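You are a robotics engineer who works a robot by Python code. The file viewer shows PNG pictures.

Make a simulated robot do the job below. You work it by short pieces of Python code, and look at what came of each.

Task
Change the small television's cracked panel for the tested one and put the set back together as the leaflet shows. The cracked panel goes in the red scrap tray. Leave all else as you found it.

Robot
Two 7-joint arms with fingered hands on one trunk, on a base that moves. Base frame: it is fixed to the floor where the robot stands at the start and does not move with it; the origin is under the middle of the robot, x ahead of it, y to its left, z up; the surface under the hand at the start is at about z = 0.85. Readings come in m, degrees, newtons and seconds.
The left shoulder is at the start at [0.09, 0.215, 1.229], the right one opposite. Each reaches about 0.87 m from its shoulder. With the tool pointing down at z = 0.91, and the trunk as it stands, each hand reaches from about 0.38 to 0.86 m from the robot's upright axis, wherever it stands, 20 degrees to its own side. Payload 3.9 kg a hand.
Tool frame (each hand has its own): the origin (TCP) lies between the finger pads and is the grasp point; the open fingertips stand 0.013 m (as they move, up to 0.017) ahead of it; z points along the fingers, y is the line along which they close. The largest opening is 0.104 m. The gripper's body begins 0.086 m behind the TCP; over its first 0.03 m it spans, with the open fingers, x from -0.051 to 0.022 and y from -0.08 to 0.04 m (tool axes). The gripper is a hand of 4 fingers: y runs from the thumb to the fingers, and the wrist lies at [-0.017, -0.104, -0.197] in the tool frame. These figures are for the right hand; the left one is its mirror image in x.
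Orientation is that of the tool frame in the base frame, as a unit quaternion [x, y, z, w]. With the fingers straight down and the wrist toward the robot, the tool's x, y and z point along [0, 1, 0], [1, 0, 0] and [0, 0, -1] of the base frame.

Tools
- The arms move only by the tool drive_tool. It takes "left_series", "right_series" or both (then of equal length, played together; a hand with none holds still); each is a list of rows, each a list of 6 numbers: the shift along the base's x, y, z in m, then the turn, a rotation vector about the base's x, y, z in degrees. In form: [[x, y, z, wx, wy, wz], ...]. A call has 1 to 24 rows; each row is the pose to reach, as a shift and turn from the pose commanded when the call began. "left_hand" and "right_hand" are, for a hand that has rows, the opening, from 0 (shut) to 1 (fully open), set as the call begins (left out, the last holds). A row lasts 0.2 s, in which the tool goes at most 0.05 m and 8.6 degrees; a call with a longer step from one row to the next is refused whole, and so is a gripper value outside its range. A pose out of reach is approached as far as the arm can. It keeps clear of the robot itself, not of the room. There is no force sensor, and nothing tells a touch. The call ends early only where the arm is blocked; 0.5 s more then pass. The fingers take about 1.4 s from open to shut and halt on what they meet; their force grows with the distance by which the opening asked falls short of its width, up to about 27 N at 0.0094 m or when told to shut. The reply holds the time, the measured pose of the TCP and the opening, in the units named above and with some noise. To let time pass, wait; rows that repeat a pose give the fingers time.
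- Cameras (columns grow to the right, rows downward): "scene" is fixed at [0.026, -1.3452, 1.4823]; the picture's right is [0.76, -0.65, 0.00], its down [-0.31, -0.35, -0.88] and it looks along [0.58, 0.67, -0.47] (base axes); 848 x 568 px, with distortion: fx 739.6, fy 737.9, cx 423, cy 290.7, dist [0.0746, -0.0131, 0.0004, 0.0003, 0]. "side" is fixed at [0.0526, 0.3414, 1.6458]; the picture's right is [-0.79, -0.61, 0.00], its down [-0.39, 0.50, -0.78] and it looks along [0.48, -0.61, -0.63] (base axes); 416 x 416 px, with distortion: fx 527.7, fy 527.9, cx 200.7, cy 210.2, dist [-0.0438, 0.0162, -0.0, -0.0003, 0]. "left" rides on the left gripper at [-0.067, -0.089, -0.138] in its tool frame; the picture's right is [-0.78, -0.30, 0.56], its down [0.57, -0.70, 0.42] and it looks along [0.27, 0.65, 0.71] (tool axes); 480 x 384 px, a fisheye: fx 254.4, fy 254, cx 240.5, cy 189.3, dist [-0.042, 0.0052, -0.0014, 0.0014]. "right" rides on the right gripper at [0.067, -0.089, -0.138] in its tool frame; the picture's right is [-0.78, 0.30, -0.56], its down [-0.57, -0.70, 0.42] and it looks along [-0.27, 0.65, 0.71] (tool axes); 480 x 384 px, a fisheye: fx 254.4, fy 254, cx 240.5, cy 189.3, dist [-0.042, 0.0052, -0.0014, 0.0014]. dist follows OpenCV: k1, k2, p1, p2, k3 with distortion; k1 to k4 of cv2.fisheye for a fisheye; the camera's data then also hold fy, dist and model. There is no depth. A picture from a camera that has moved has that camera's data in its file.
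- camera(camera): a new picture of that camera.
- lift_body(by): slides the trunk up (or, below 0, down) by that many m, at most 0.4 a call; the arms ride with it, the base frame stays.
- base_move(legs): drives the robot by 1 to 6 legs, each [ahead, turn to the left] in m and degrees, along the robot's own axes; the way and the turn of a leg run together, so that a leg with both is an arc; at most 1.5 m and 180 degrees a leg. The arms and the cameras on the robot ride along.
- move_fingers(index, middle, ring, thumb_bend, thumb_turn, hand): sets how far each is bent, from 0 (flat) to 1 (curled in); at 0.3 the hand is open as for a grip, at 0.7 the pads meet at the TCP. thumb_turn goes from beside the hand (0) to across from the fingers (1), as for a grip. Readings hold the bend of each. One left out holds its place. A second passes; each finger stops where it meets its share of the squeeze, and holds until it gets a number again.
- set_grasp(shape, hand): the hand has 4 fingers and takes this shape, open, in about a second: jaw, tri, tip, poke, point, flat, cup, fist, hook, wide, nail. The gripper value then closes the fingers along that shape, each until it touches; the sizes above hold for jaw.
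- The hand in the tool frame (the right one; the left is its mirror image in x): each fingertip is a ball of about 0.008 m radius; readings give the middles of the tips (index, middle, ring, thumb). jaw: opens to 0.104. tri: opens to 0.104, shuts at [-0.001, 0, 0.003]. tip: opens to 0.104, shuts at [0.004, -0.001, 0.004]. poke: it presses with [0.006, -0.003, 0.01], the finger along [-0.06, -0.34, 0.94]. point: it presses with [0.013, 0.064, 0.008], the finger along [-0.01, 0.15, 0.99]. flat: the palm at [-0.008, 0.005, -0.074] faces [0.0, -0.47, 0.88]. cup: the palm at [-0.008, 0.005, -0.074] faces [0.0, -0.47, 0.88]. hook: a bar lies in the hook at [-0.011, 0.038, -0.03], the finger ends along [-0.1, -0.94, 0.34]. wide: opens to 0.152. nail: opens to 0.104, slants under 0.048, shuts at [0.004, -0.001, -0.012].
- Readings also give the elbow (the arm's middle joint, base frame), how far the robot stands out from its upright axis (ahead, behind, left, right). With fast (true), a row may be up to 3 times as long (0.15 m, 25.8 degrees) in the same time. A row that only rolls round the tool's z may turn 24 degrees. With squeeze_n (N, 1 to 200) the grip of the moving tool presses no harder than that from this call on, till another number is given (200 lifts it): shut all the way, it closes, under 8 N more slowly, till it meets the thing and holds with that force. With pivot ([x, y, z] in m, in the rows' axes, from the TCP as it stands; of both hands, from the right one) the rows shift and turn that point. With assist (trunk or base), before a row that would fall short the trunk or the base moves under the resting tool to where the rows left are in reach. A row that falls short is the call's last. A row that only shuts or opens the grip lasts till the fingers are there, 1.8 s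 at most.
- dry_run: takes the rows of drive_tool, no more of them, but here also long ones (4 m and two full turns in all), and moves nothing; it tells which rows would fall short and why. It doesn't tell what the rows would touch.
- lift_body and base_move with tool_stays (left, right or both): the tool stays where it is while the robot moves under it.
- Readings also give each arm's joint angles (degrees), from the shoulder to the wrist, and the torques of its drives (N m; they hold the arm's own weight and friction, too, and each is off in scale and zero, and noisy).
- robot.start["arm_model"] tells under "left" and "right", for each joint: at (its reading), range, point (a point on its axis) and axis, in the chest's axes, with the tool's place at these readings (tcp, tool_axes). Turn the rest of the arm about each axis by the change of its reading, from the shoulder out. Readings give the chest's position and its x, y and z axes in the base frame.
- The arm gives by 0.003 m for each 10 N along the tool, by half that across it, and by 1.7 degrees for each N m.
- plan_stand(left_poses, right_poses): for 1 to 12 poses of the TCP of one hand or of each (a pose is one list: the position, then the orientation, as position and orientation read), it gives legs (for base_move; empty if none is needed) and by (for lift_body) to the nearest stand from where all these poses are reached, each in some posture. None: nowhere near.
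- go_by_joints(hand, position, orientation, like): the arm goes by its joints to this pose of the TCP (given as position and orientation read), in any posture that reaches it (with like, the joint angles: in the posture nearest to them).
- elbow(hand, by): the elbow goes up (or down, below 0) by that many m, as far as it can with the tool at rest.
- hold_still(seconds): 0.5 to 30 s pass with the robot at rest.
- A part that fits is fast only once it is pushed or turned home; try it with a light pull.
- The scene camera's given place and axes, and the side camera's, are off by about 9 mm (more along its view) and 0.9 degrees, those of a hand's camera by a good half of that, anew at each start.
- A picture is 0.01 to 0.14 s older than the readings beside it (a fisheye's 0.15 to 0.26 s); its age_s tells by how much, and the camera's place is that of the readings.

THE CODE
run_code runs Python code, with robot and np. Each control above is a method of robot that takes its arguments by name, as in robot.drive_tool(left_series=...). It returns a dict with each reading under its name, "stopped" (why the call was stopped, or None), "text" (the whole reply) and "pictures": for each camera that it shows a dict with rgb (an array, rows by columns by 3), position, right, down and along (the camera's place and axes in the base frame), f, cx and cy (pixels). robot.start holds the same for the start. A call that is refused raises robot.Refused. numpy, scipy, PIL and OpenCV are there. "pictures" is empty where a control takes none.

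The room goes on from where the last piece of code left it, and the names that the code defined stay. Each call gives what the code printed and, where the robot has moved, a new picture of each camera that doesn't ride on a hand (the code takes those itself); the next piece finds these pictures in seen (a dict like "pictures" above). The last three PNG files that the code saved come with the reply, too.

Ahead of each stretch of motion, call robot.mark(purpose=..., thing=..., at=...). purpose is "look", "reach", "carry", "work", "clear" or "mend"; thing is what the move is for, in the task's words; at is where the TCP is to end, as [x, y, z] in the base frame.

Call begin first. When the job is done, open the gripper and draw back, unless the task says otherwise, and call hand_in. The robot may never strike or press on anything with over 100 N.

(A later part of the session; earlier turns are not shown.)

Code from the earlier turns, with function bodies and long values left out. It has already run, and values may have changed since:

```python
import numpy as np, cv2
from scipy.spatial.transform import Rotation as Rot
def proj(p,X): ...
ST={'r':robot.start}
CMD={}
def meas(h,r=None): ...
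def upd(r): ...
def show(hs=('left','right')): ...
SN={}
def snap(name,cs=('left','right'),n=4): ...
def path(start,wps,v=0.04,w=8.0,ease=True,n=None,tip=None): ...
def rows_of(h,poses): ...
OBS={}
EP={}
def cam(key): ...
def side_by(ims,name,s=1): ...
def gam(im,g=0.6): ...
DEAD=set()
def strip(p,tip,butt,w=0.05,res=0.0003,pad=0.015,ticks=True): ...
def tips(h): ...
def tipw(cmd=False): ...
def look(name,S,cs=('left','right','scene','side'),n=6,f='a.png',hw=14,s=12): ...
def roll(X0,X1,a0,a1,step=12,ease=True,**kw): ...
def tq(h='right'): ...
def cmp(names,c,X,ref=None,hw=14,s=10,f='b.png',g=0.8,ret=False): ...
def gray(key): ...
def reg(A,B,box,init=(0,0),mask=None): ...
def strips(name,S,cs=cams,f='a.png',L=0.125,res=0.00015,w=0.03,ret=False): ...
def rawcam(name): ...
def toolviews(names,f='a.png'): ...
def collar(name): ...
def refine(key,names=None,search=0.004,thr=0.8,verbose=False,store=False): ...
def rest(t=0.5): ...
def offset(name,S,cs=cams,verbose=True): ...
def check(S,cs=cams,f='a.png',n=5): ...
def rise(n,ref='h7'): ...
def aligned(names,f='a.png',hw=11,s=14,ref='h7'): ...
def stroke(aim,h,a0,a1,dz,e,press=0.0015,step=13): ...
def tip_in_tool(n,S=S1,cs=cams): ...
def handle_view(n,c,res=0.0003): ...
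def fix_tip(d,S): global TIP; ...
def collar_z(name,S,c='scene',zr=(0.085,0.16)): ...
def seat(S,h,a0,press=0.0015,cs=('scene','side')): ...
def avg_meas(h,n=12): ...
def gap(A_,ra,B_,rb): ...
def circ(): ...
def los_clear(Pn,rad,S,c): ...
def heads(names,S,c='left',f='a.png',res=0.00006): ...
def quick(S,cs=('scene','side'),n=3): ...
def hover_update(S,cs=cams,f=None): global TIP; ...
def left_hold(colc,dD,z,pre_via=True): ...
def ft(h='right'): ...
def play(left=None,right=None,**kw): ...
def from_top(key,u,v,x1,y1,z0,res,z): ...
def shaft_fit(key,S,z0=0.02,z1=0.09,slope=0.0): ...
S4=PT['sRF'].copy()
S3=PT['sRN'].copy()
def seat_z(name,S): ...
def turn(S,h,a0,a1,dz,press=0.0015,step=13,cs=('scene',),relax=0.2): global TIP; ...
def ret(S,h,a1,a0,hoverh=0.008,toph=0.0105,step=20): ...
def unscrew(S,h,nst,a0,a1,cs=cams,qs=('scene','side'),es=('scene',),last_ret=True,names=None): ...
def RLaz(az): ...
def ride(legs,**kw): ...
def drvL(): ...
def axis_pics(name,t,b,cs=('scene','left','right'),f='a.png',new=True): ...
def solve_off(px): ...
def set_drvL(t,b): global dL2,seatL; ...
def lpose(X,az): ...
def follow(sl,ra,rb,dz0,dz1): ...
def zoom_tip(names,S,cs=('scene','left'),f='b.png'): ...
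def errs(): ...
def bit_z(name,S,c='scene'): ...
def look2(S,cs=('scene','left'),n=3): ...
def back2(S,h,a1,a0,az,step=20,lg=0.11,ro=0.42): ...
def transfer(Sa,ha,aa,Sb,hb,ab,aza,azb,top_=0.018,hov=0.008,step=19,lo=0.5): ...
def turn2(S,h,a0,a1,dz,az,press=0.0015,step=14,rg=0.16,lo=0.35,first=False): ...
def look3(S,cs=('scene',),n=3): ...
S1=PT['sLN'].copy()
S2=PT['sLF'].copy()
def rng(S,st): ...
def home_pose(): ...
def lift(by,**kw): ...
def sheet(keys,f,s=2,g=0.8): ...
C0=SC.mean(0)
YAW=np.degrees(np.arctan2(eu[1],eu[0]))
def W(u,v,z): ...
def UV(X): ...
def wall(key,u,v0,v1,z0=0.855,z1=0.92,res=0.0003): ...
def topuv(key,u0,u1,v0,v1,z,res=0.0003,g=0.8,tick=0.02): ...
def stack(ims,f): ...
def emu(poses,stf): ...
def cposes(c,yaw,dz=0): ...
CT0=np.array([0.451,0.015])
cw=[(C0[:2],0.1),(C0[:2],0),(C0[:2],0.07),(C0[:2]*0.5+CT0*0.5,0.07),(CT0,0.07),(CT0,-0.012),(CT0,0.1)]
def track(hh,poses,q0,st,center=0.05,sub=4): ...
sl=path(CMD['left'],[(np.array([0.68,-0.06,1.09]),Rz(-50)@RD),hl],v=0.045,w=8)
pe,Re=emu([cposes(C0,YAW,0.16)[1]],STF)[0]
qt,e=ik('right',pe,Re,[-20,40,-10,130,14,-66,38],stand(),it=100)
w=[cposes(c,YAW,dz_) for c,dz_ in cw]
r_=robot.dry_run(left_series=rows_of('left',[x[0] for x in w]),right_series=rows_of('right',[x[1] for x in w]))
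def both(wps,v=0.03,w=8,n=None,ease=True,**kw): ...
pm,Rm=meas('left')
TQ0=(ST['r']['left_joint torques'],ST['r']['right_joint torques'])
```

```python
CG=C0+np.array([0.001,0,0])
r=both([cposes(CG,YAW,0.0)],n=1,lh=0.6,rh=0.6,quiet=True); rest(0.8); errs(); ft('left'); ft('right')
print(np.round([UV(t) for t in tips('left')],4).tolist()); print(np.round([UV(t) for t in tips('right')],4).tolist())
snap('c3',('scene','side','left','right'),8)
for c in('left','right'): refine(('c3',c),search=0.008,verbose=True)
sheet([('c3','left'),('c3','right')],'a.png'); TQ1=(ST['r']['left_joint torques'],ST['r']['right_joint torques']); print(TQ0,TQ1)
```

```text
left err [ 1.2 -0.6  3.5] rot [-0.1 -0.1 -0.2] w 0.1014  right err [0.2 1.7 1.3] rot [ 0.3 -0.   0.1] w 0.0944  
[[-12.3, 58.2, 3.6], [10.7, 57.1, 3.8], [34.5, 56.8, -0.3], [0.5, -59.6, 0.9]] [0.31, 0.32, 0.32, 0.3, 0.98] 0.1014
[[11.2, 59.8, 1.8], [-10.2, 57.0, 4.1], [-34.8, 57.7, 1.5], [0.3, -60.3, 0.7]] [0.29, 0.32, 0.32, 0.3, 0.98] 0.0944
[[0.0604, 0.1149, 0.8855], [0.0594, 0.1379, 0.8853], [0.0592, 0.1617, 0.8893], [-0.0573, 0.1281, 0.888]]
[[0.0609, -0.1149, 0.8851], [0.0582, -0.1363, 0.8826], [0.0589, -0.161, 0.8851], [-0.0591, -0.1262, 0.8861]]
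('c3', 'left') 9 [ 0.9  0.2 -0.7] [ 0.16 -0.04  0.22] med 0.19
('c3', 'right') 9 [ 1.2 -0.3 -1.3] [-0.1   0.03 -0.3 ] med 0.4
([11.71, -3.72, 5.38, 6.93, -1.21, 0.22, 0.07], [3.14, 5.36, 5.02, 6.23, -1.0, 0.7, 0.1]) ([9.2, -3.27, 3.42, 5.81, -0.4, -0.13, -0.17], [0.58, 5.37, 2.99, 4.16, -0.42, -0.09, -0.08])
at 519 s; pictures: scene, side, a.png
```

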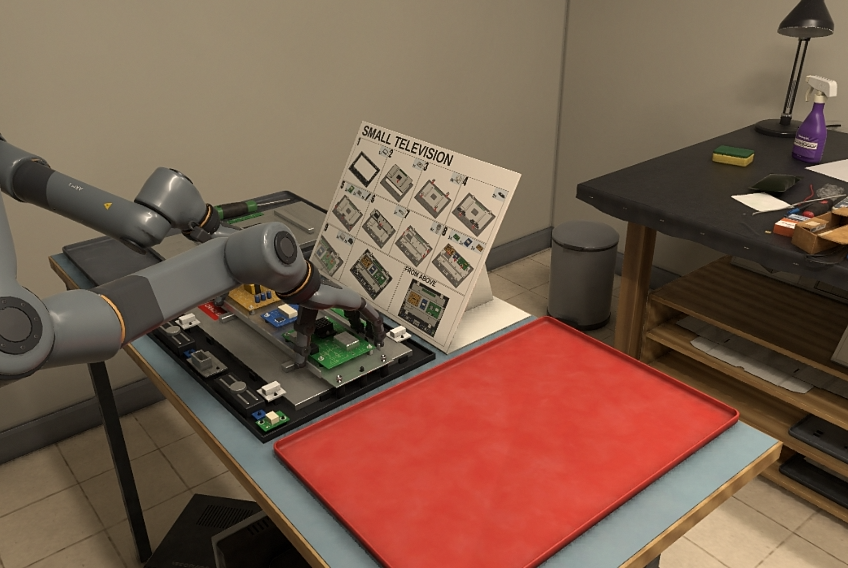

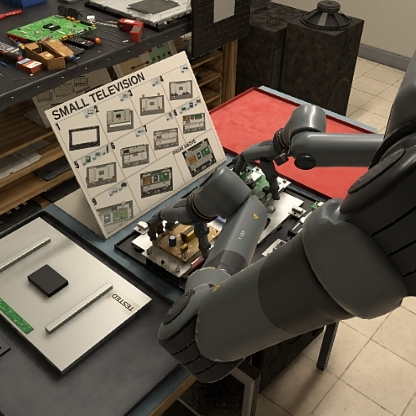

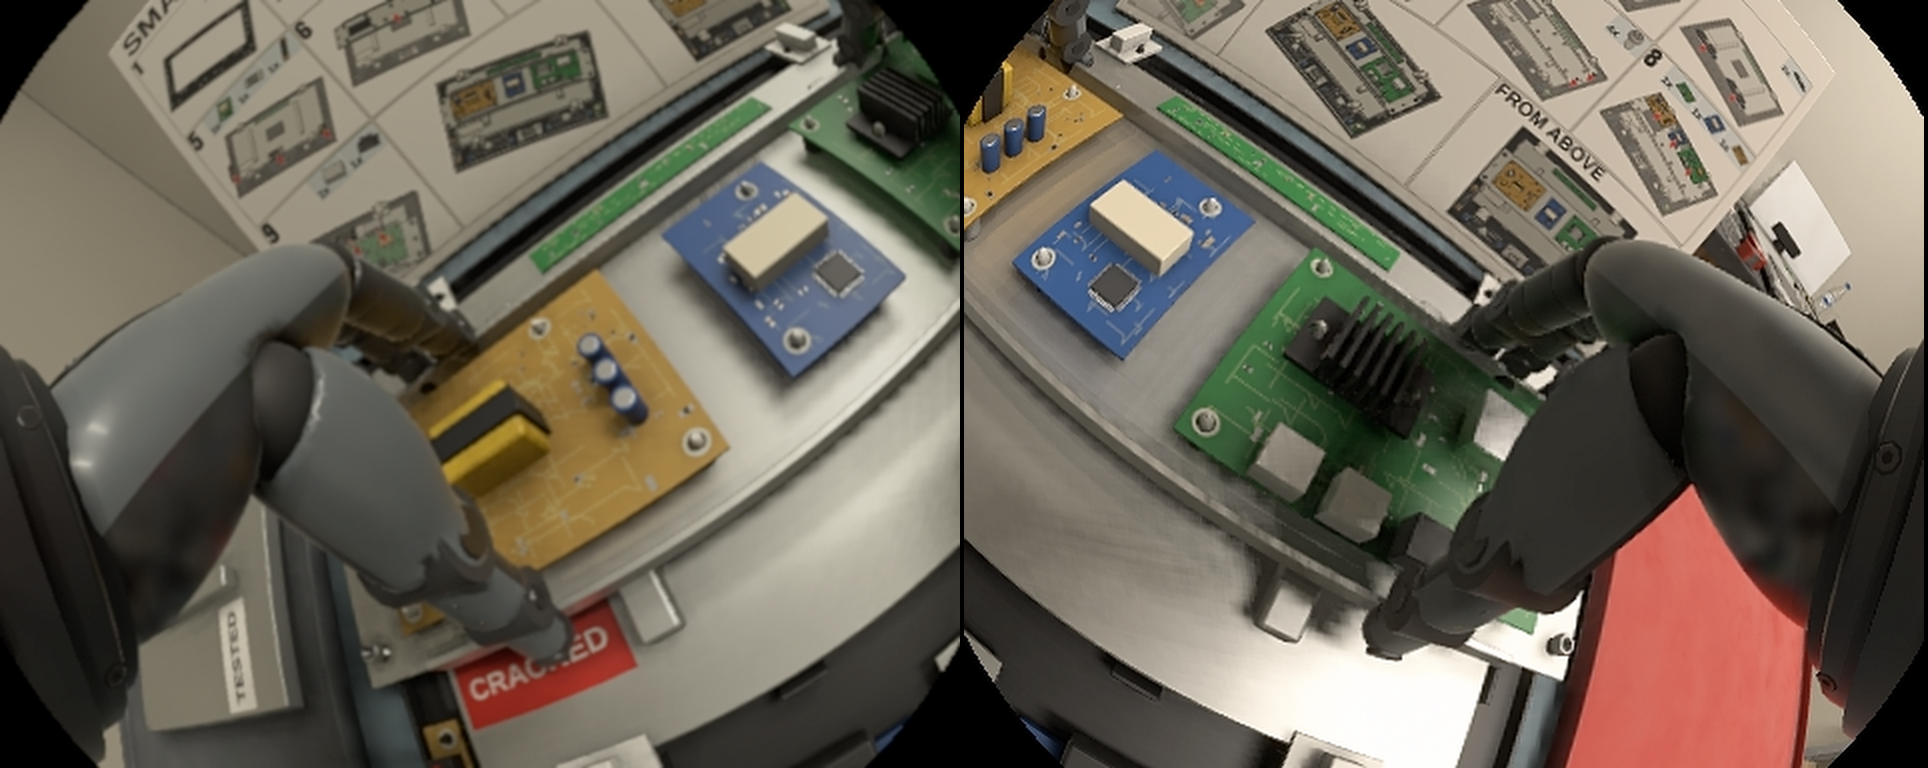

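```python
robot.mark(purpose='mend',thing='chassis: take the flanges lower',at=[float(v) for v in cposes(CG,YAW,-0.002)[0][0]])
r=both([cposes(CG,YAW,0.0)],n=1,lh=0.745,rh=0.745,quiet=True)
ZG=0.8832
r=both([cposes(CG,YAW,0.0)],n=1,quiet=True); errs(); ft('left'); ft('right')
r=both([cposes(CG,YAW,0.0)],n=1,lh=0.6,rh=0.6,quiet=True); rest(0.6); errs(); ft('left'); ft('right')
print(np.round([UV(t) for t in tips('left')],4).tolist()); print(np.round([UV(t) for t in tips('right')],4).tolist())
snap('c3',('scene','side','left','right'),8)
for c in('left','right'):
    EP.pop(('c3',c),None); OBS.pop(('c3',c),None); refine(('c3',c),search=0.008,verbose=True)
sheet([('c3','left'),('c3','right')],'a.png'); TQ1=(ST['r']['left_joint torques'],ST['r']['right_joint torques']); print(TQ0,TQ1)
```

```text
left err [-0.3  0.8  1.8] rot [ 0.1 -0.2 -0.2] w 0.1115  right err [0.2 0.3 0.5] rot [0.2 0.1 0.1] w 0.1138  
[[-12.4, 64.3, 1.1], [11.3, 64.3, 2.7], [34.8, 64.5, -1.2], [0.6, -65.5, -2.6]] [0.26, 0.28, 0.27, 0.16, 0.98] 0.1115
[[12.5, 62.9, 0.7], [-10.3, 65.4, 1.1], [-34.1, 65.1, -1.7], [0.3, -65.4, -0.5]] [0.28, 0.28, 0.27, 0.18, 0.97] 0.1138
left err [ 0.7 -1.   3.3] rot [-0.2 -0.5 -0.2] w 0.0952  right err [-0.4  1.3  3.4] rot [ 0.2 -0.1 -0.2] w 0.1033  
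[[-12.1, 60.1, 2.2], [10.9, 57.7, 3.8], [35.2, 60.5, -0.2], [0.9, -59.1, 0.9]] [0.29, 0.31, 0.3, 0.37, 0.98] 0.0952
[[12.0, 58.9, 3.3], [-10.8, 57.5, 4.3], [-34.8, 59.0, 0.1], [-0.3, -57.8, 1.6]] [0.3, 0.31, 0.3, 0.3, 0.98] 0.1033
[[0.0618, 0.1147, 0.8848], [0.0595, 0.1377, 0.8832], [0.0624, 0.162, 0.8871], [-0.0573, 0.1281, 0.8851]]
[[0.0595, -0.1149, 0.8834], [0.058, -0.1377, 0.8823], [0.0595, -0.1617, 0.8864], [-0.0572, -0.1268, 0.8849]]
('c3', 'left') 9 [ 0.2 -0.7 -1.3] [0.3  0.06 0.09] med 0.15
('c3', 'right') 8 [ 0.3 -0.1 -0.7] [-0.04 -0.06 -0.09] med 0.31
([11.71, -3.72, 5.38, 6.93, -1.21, 0.22, 0.07], [3.14, 5.36, 5.02, 6.23, -1.0, 0.7, 0.1]) ([8.7, -3.13, 3.27, 5.83, -0.44, 0.14, -0.01], [1.69, 4.96, 2.62, 5.0, -0.2, 0.12, -0.05])
at 523 s; pictures: scene, side, a.png
```

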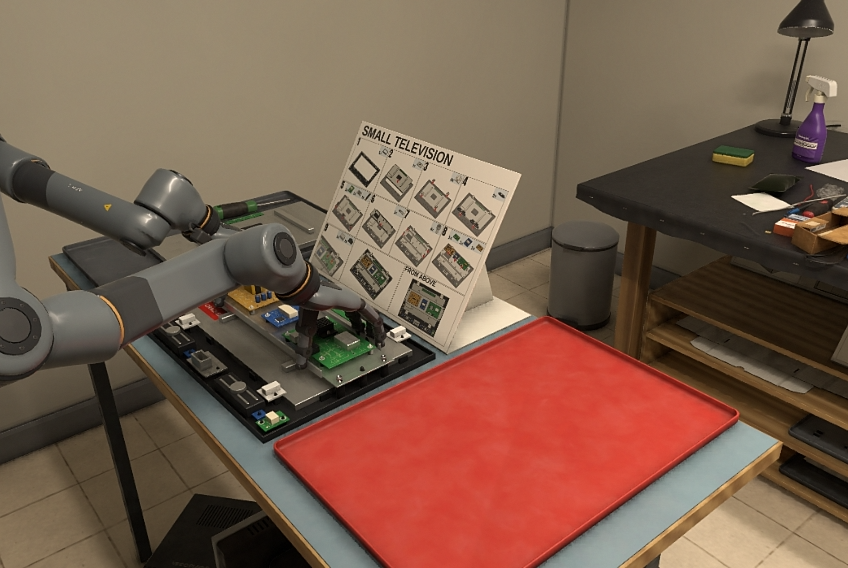

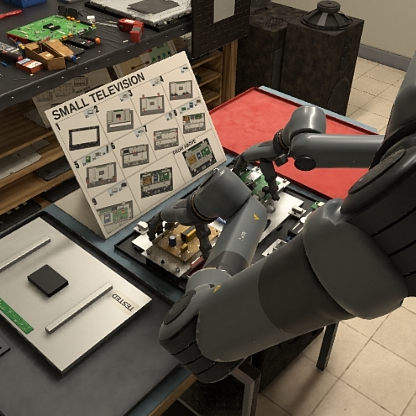

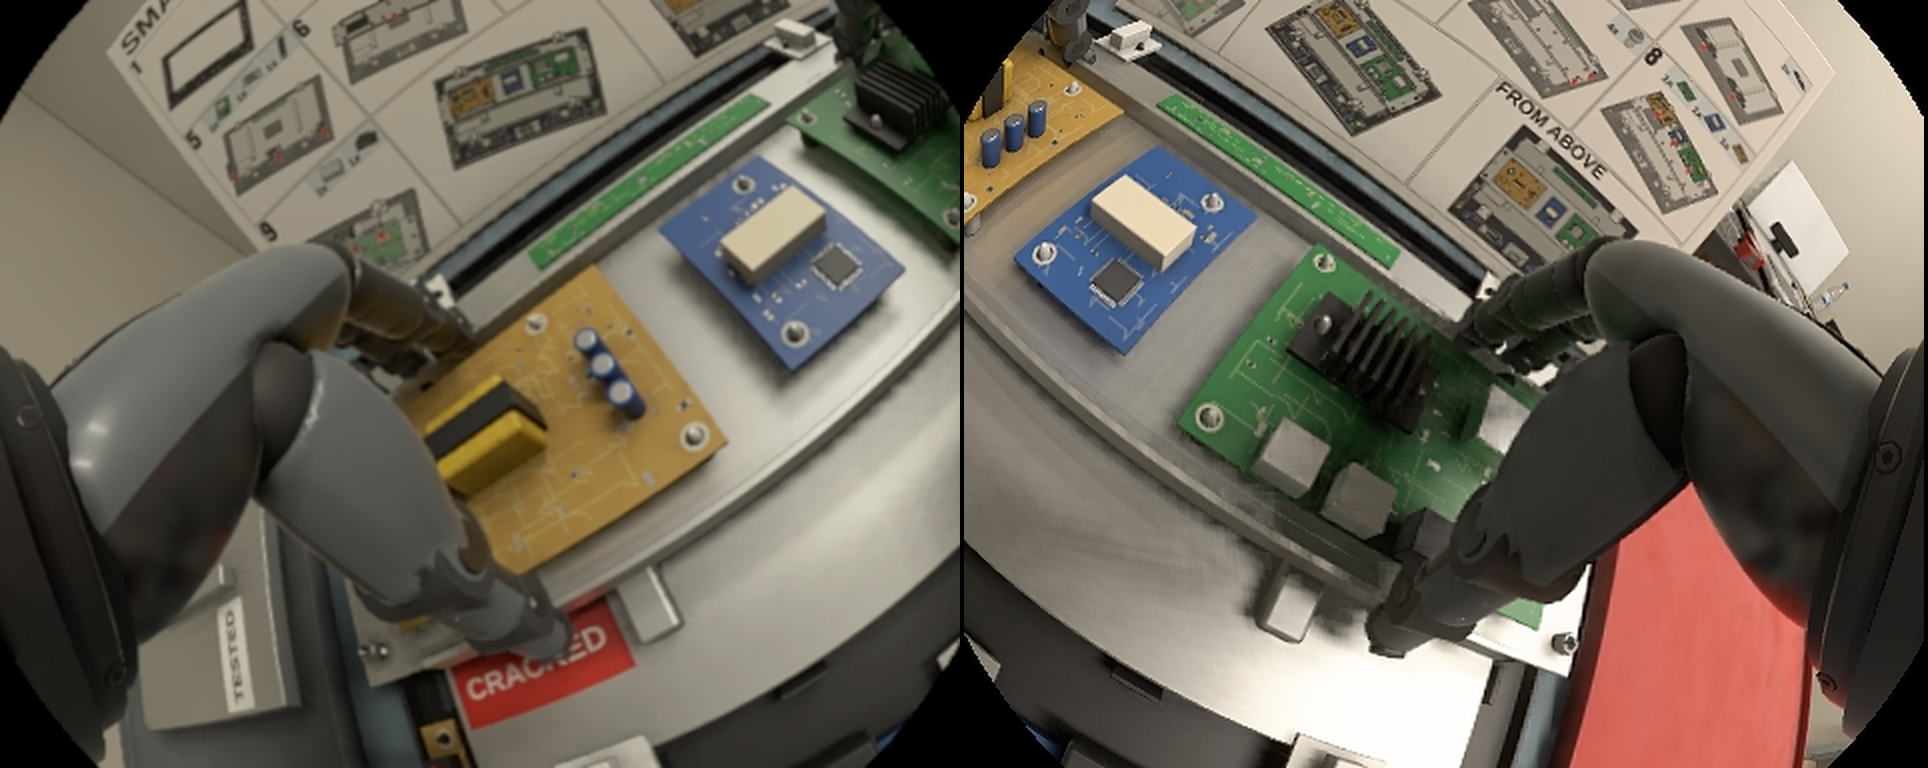

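```python
robot.mark(purpose='carry',thing='chassis, to the front of the grey tray',at=[float(v) for v in cposes(CT0,YAW,-0.008)[0][0]])
r=both([cposes(CG,YAW,0.016)],n=6,ease=False,quiet=True); rest(); errs(); ft('left'); ft('right')
TQ2=(ST['r']['left_joint torques'],ST['r']['right_joint torques']); print(TQ2)
snap('c4',('scene','side','left','right'),6)
DEAD.add('chassis') if isinstance(DEAD,set) else print(type(DEAD),DEAD)
sheet([('c4','left'),('c4','right')],'a.png')
side_by([gam(cam((n_,'scene'))['rgb'][325:410,300:440],0.6) for n_ in('c3','c4')],'b.png',6)
```

```text
left err [-0.4  1.6  0.5] rot [-0.  -0.2 -0.2] w 0.0906  right err [-0.7  2.   1.2] rot [ 0.2 -0.8  0.1] w 0.0934  
[[-10.9, 50.3, 4.4], [11.1, 53.8, 3.8], [35.5, 58.5, 1.5], [-0.1, -51.7, 3.0]] [0.36, 0.35, 0.31, 0.36, 0.98] 0.0906
[[11.6, 45.8, 6.4], [-11.4, 54.5, 4.3], [-34.2, 52.3, 0.1], [-1.6, -43.7, 5.1]] [0.37, 0.34, 0.35, 0.35, 0.99] 0.0934
([10.12, -2.85, 4.99, 6.45, -0.86, 0.01, 0.05], [2.68, 4.66, 3.88, 4.23, -0.67, 0.16, 0.07])
at 525 s; pictures: scene, side, a.png, b.png
```

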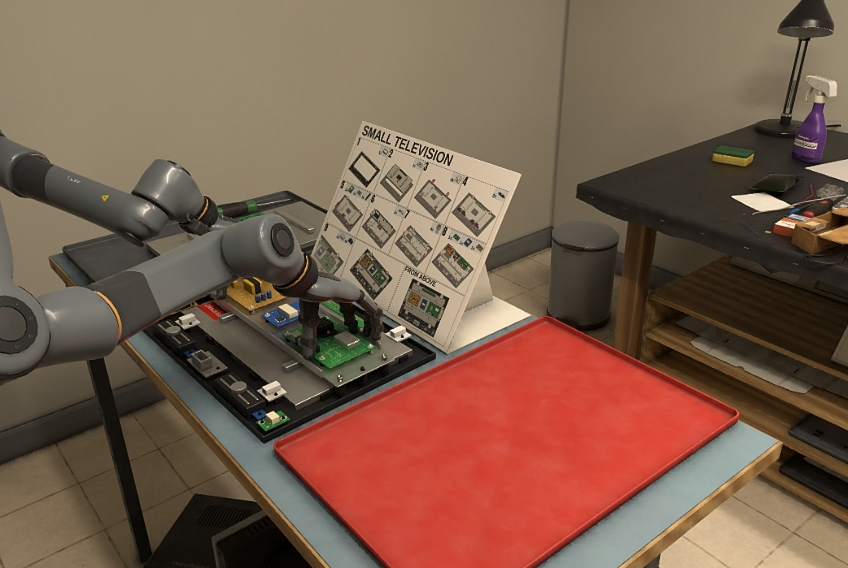

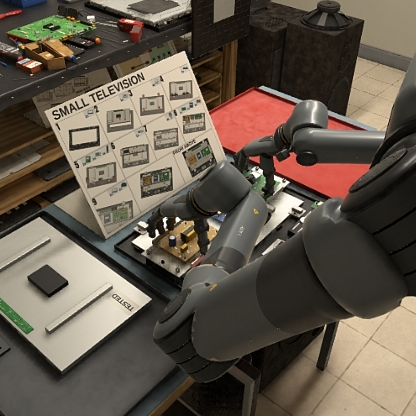

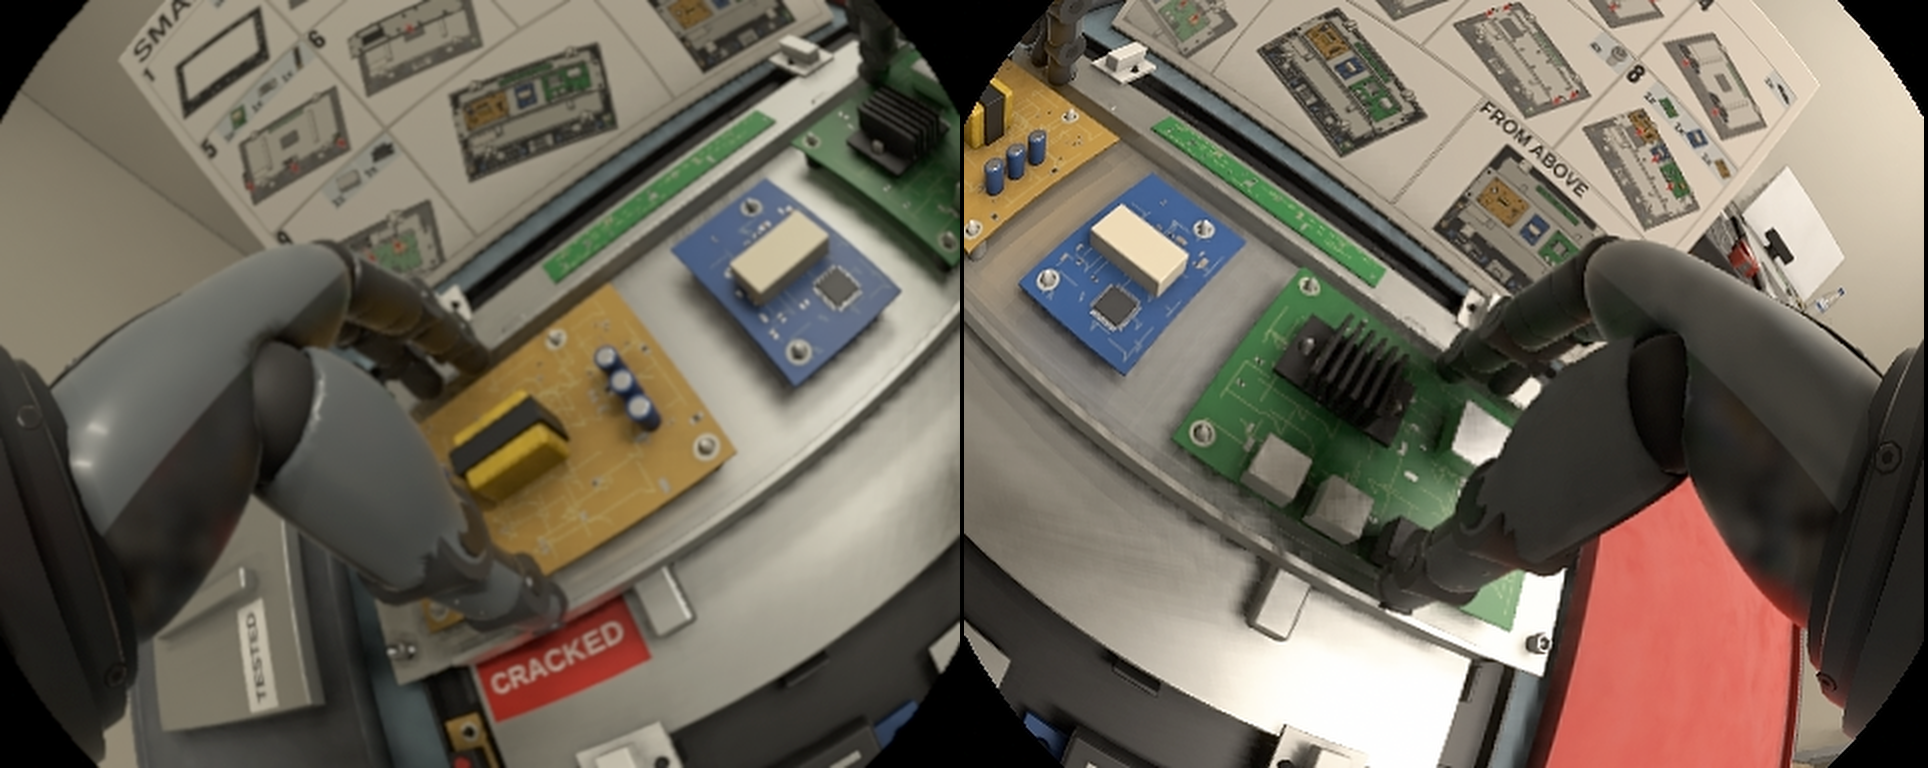

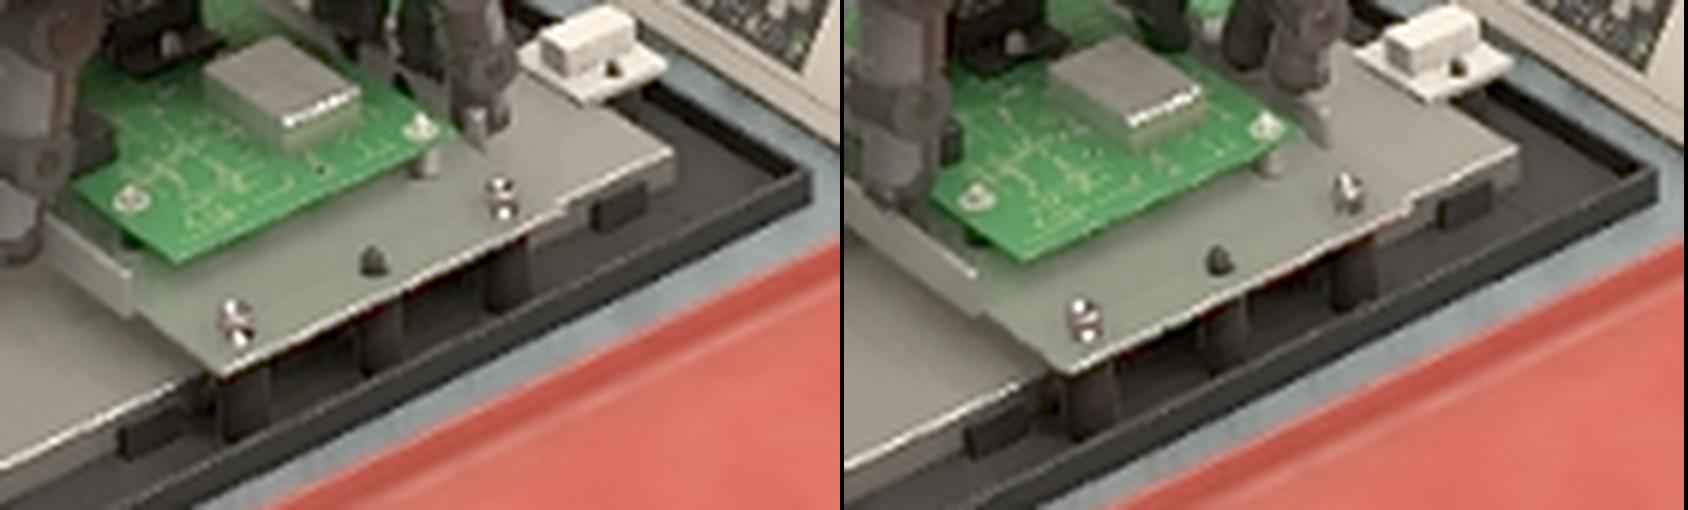

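```python
DEAD.discard('chassis')
for c in('left','right'): refine(('c4',c),search=0.008,verbose=True)
def diffim(a,b,c,crop,s=3):
    A_=cam((a,c))['rgb'][crop[1]:crop[3],crop[0]:crop[2]].astype(float); B_=cam((b,c))['rgb'][crop[1]:crop[3],crop[0]:crop[2]].astype(float)
    return cv2.resize(np.clip(128+3*(B_*A_.mean()/B_.mean()-A_),0,255).astype(np.uint8),None,fx=s,fy=s,interpolation=cv2.INTER_NEAREST)
side_by([diffim('c3','c4','scene',(130,255,450,450)),diffim('c3','c4','side',(105,150,345,330))],'a.png')
ims=[]
for S,c in((S3,'scene'),(S4,'scene'),(S3,'right'),(S1,'left'),(S1,'side'),(S2,'side')):
    row=[]
    for n_ in('c3','c4'):
        im,ex=strip(cam((n_,c)),S+[0,0,-0.008],S+[0,0,0.012],w=0.016,res=0.00008,pad=0.0,ticks=False)
        for z in np.arange(-0.004,0.0101,0.004): im[int((0.012-z)/0.00008),::8]=(255,0,255) if abs(z)>1e-6 else (0,255,255)
        row.append(im)
    ims.append(np.concatenate(row,0))
side_by(ims,'b.png')
side_by([gam(cam((n_,'scene'))['rgb'][280:390,270:410],0.55) for n_ in('c2','c3')],'c.png',6)
```

```text
('c4', 'left') 11 [ 0.7 -0.3 -2.1] [ 0.17 -0.08  0.2 ] med 0.3
('c4', 'right') 11 [0.3 1.2 0.1] [-0.04 -0.02 -0.21] med 0.27
at 525 s; pictures: a.png, b.png, c.png
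```

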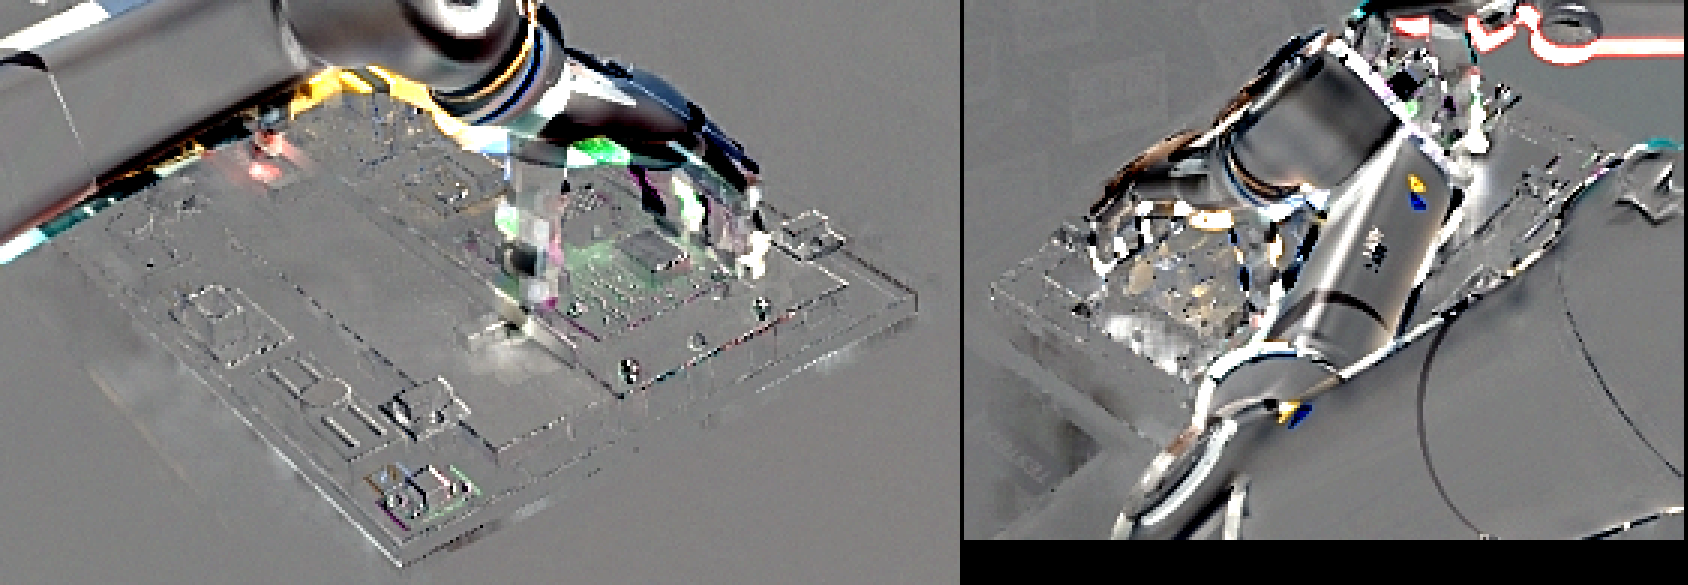

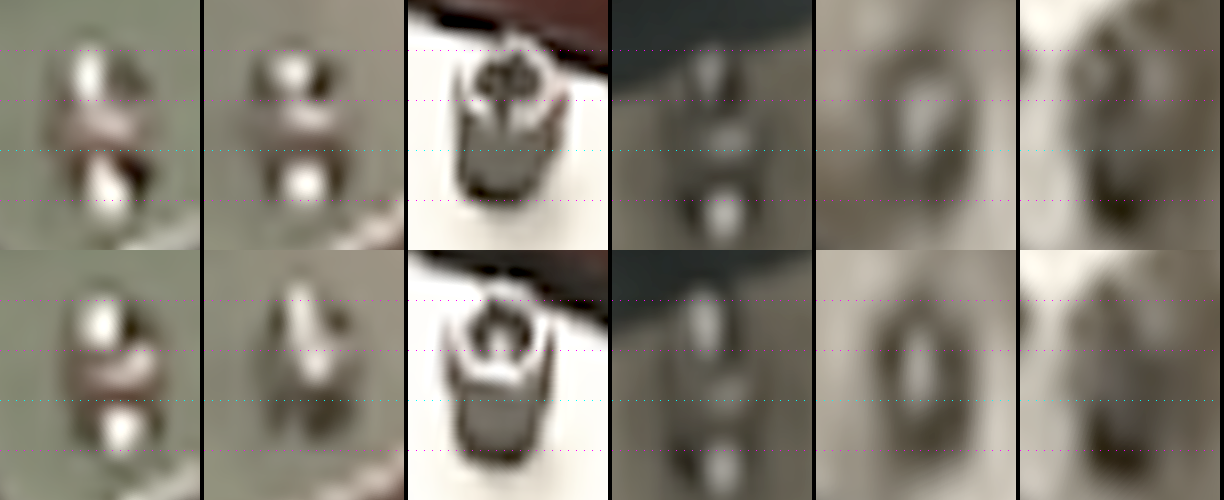

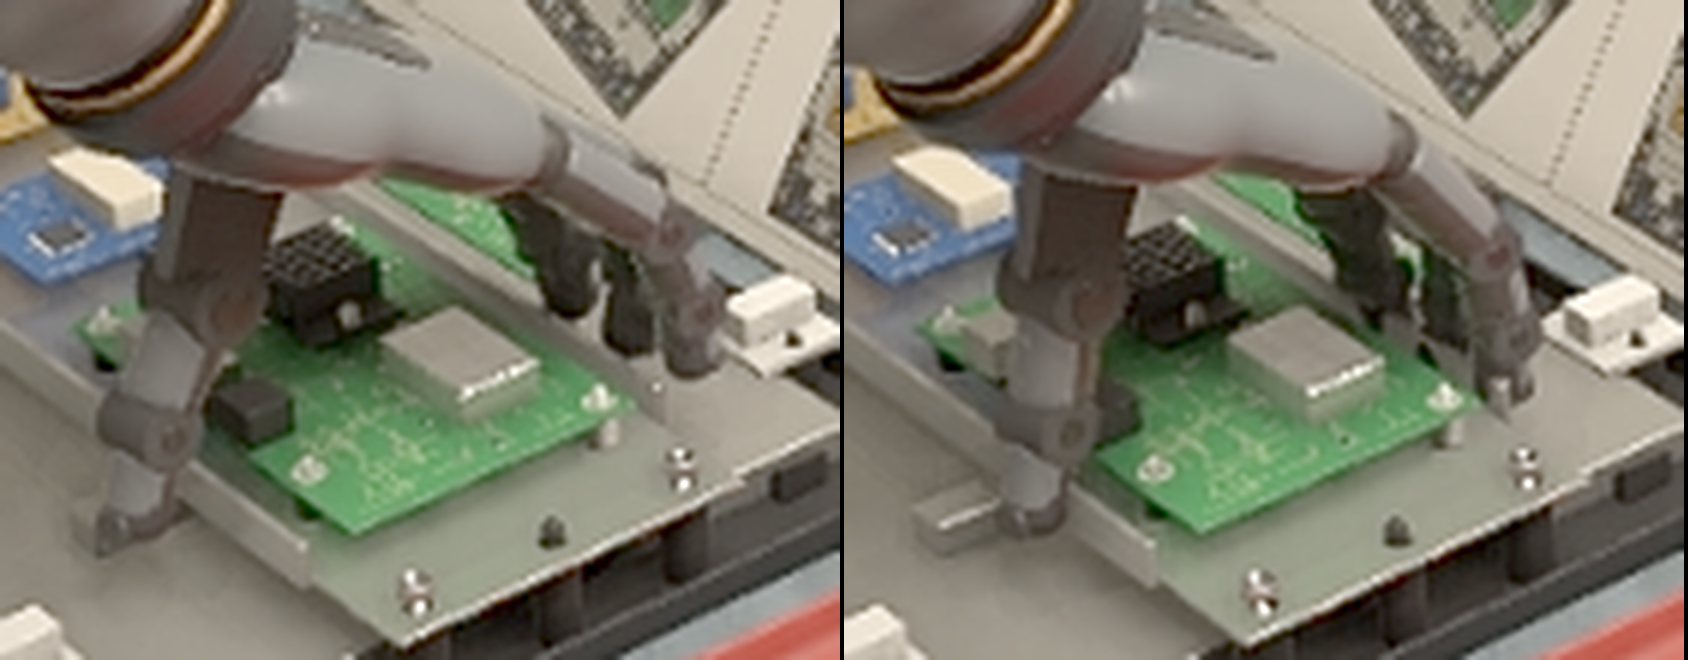

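```python
def tips_at(name,hh):
    rd=SN[name,hh]['rd']; p_,R_=meas(hh,rd); return np.array(rd[hh+'_fingertips'])@R_.T+p_
def overlay(key,crop,s,lines=(),balls=(),g=0.6):
    p=cam(key); im=cv2.resize(gam(p['rgb'],g)[crop[1]:crop[3],crop[0]:crop[2]],None,fx=s,fy=s,interpolation=cv2.INTER_CUBIC).copy()
    f=lambda X:((proj(p,np.array(X))-crop[:2]+0.5)*s-0.5)
    for a_,b_ in lines:
        for u in f(np.linspace(a_,b_,40)): cv2.circle(im,(int(round(u[0])),int(round(u[1]))),1,(255,0,255),-1)
    for X in balls:
        v=X-p['position']; e1=np.cross(v,[0,0,1.]); e1/=np.linalg.norm(e1); e2=np.cross(v,e1); e2/=np.linalg.norm(e2)
        for u in f([X+0.008*(np.cos(t)*e1+np.sin(t)*e2) for t in np.linspace(0,6.28,30)]): cv2.circle(im,(int(round(u[0])),int(round(u[1]))),1,(0,255,255),-1)
    return im
L_=[(W(u,-0.17,z),W(u,-0.09,z)) for u in(-0.0525,0.0525) for z in(0.8755,0.888)]
side_by([overlay(('c3','scene'),(278,305,398,385),8,L_,tips_at('c3','right'))],'a.png')
L2=[(W(u,-0.17,z),W(u,-0.06,z)) for u in(-0.0525,0.0525) for z in(0.8755,0.888)]
L3=[(W(u,0.17,z),W(u,0.06,z)) for u in(-0.0525,0.0525) for z in(0.8755,0.888)]
side_by([overlay(('c3','right'),(150,240,290,345),6,L2,tips_at('c3','right')),overlay(('c3','left'),(190,240,330,345),6,L3,tips_at('c3','left'))],'b.png')
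side_by([overlay(('c3','right'),(200,130,320,210),6,L2,tips_at('c3','right')),overlay(('c3','left'),(160,130,280,210),6,L3,tips_at('c3','left'))],'c.png')
```

```text
at 525 s; pictures: a.png, b.png, c.png
```

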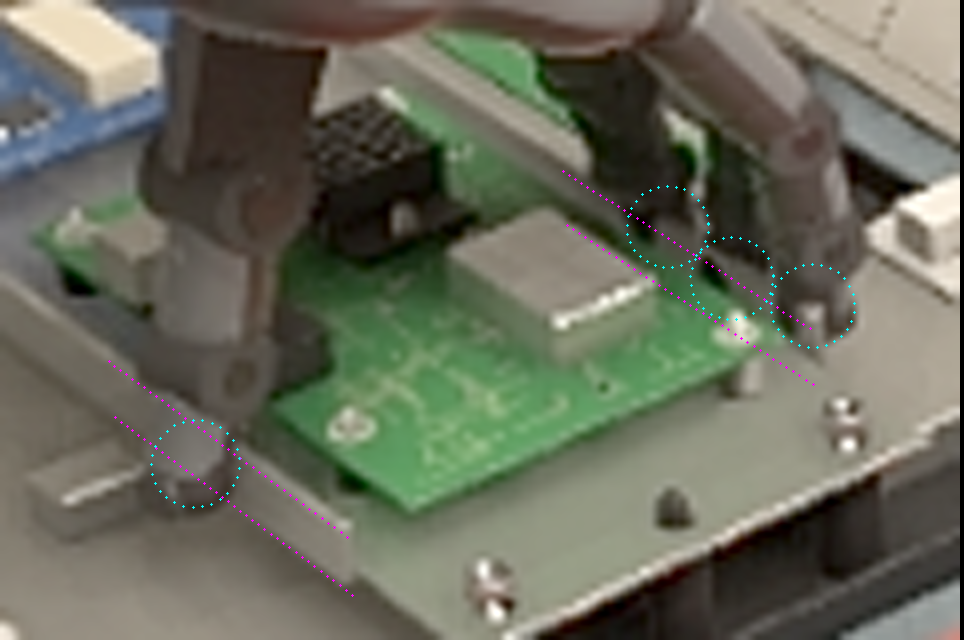

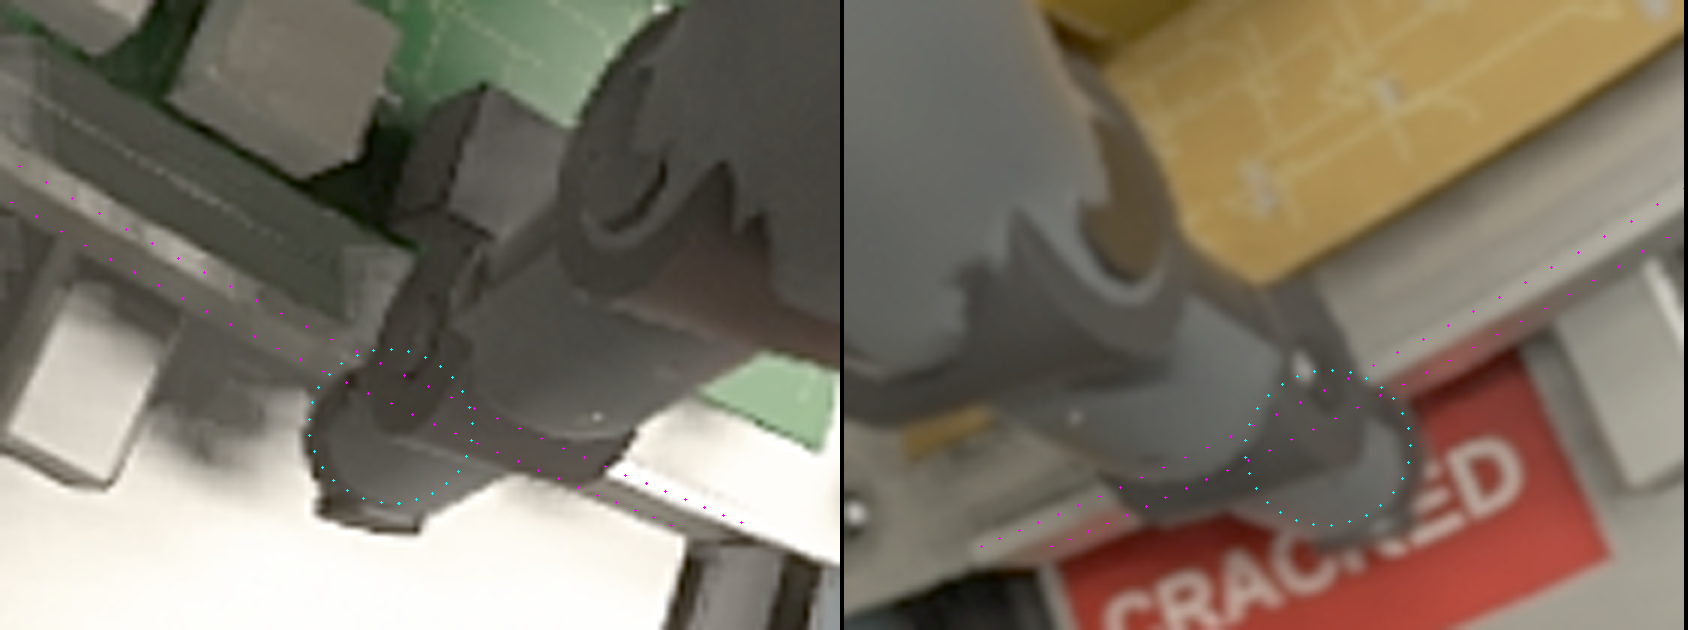

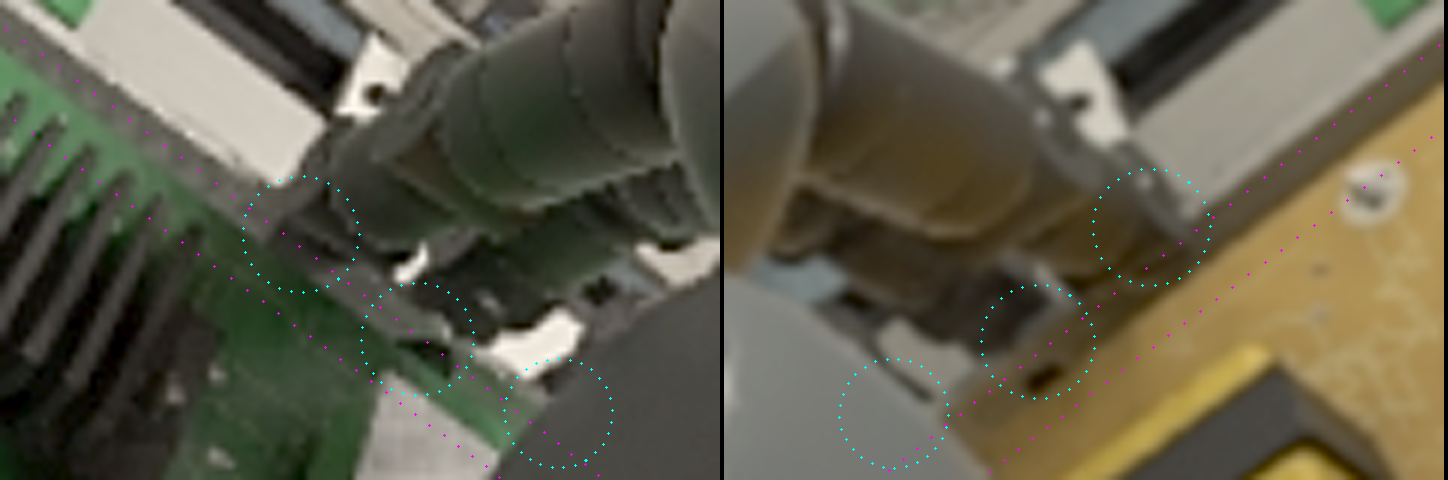

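```python
robot.mark(purpose='mend',thing='chassis: grip again, deeper',at=[float(v) for v in cposes(CG,YAW,-0.005)[0][0]])
r=both([cposes(CG,YAW,0.016)],n=1,lh=0.78,rh=0.78,quiet=True)
VG=0.131; ZG=0.878; CG=C0+np.array([0.0008,-0.0008,0])
r=both([cposes(CG,YAW,0.006),cposes(CG,YAW,0.0)],v=0.01,quiet=True); rest(); errs(); ft('left'); ft('right')
print(np.round([UV(t) for t in tips('left')],4).tolist()); print(np.round([UV(t) for t in tips('right')],4).tolist())
TQ0=(ST['r']['left_joint torques'],ST['r']['right_joint torques']); print(TQ0)
snap('c5',('scene','side','left','right'),5)
for c in('left','right'): refine(('c5',c),search=0.008,verbose=True)
L_=[(W(u,-0.17,z),W(u,-0.09,z)) for u in(-0.0525,0.0525) for z in(0.878,0.891)]
side_by([overlay(('c5','scene'),(278,305,398,385),8,L_,tips_at('c5','right'))],'a.png'); sheet([('c5','left'),('c5','right')],'b.png')
```

```text
left err [-0.6  1.2 -0.8] rot [-0.1 -0.1 -0.2] w 0.1190  right err [ 1.  -0.3  0.4] rot [ 0.2  0.1 -0. ] w 0.1189  
[[-12.3, 66.0, -2.3], [11.2, 66.7, 0.3], [36.1, 67.3, -3.9], [-0.2, -67.8, -3.5]] [0.27, 0.26, 0.25, 0.04, 0.97] 0.119
[[13.3, 66.3, -2.3], [-10.9, 67.7, -0.5], [-36.9, 67.4, -3.3], [-0.6, -67.2, -2.9]] [0.27, 0.26, 0.25, 0.06, 0.97] 0.1189
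[[0.0662, 0.1189, 0.8796], [0.067, 0.1424, 0.877], [0.0676, 0.1673, 0.8811], [-0.0676, 0.1314, 0.8806]]
[[0.0681, -0.1188, 0.8807], [0.0695, -0.143, 0.8788], [0.0692, -0.169, 0.8814], [-0.0654, -0.1327, 0.8814]]
([11.45, -3.5, 5.33, 6.56, -1.05, 0.25, 0.05], [3.08, 5.48, 4.52, 6.08, -0.9, 0.56, 0.09])
('c5', 'left') 8 [ 1.6 -1.6 -0.8] [ 0.22 -0.03  0.3 ] med 0.21
('c5', 'right') 7 [ 0.4  0.1 -1.2] [-0.06 -0.   -0.06] med 0.13
at 529 s; pictures: scene, side, a.png, b.png
```

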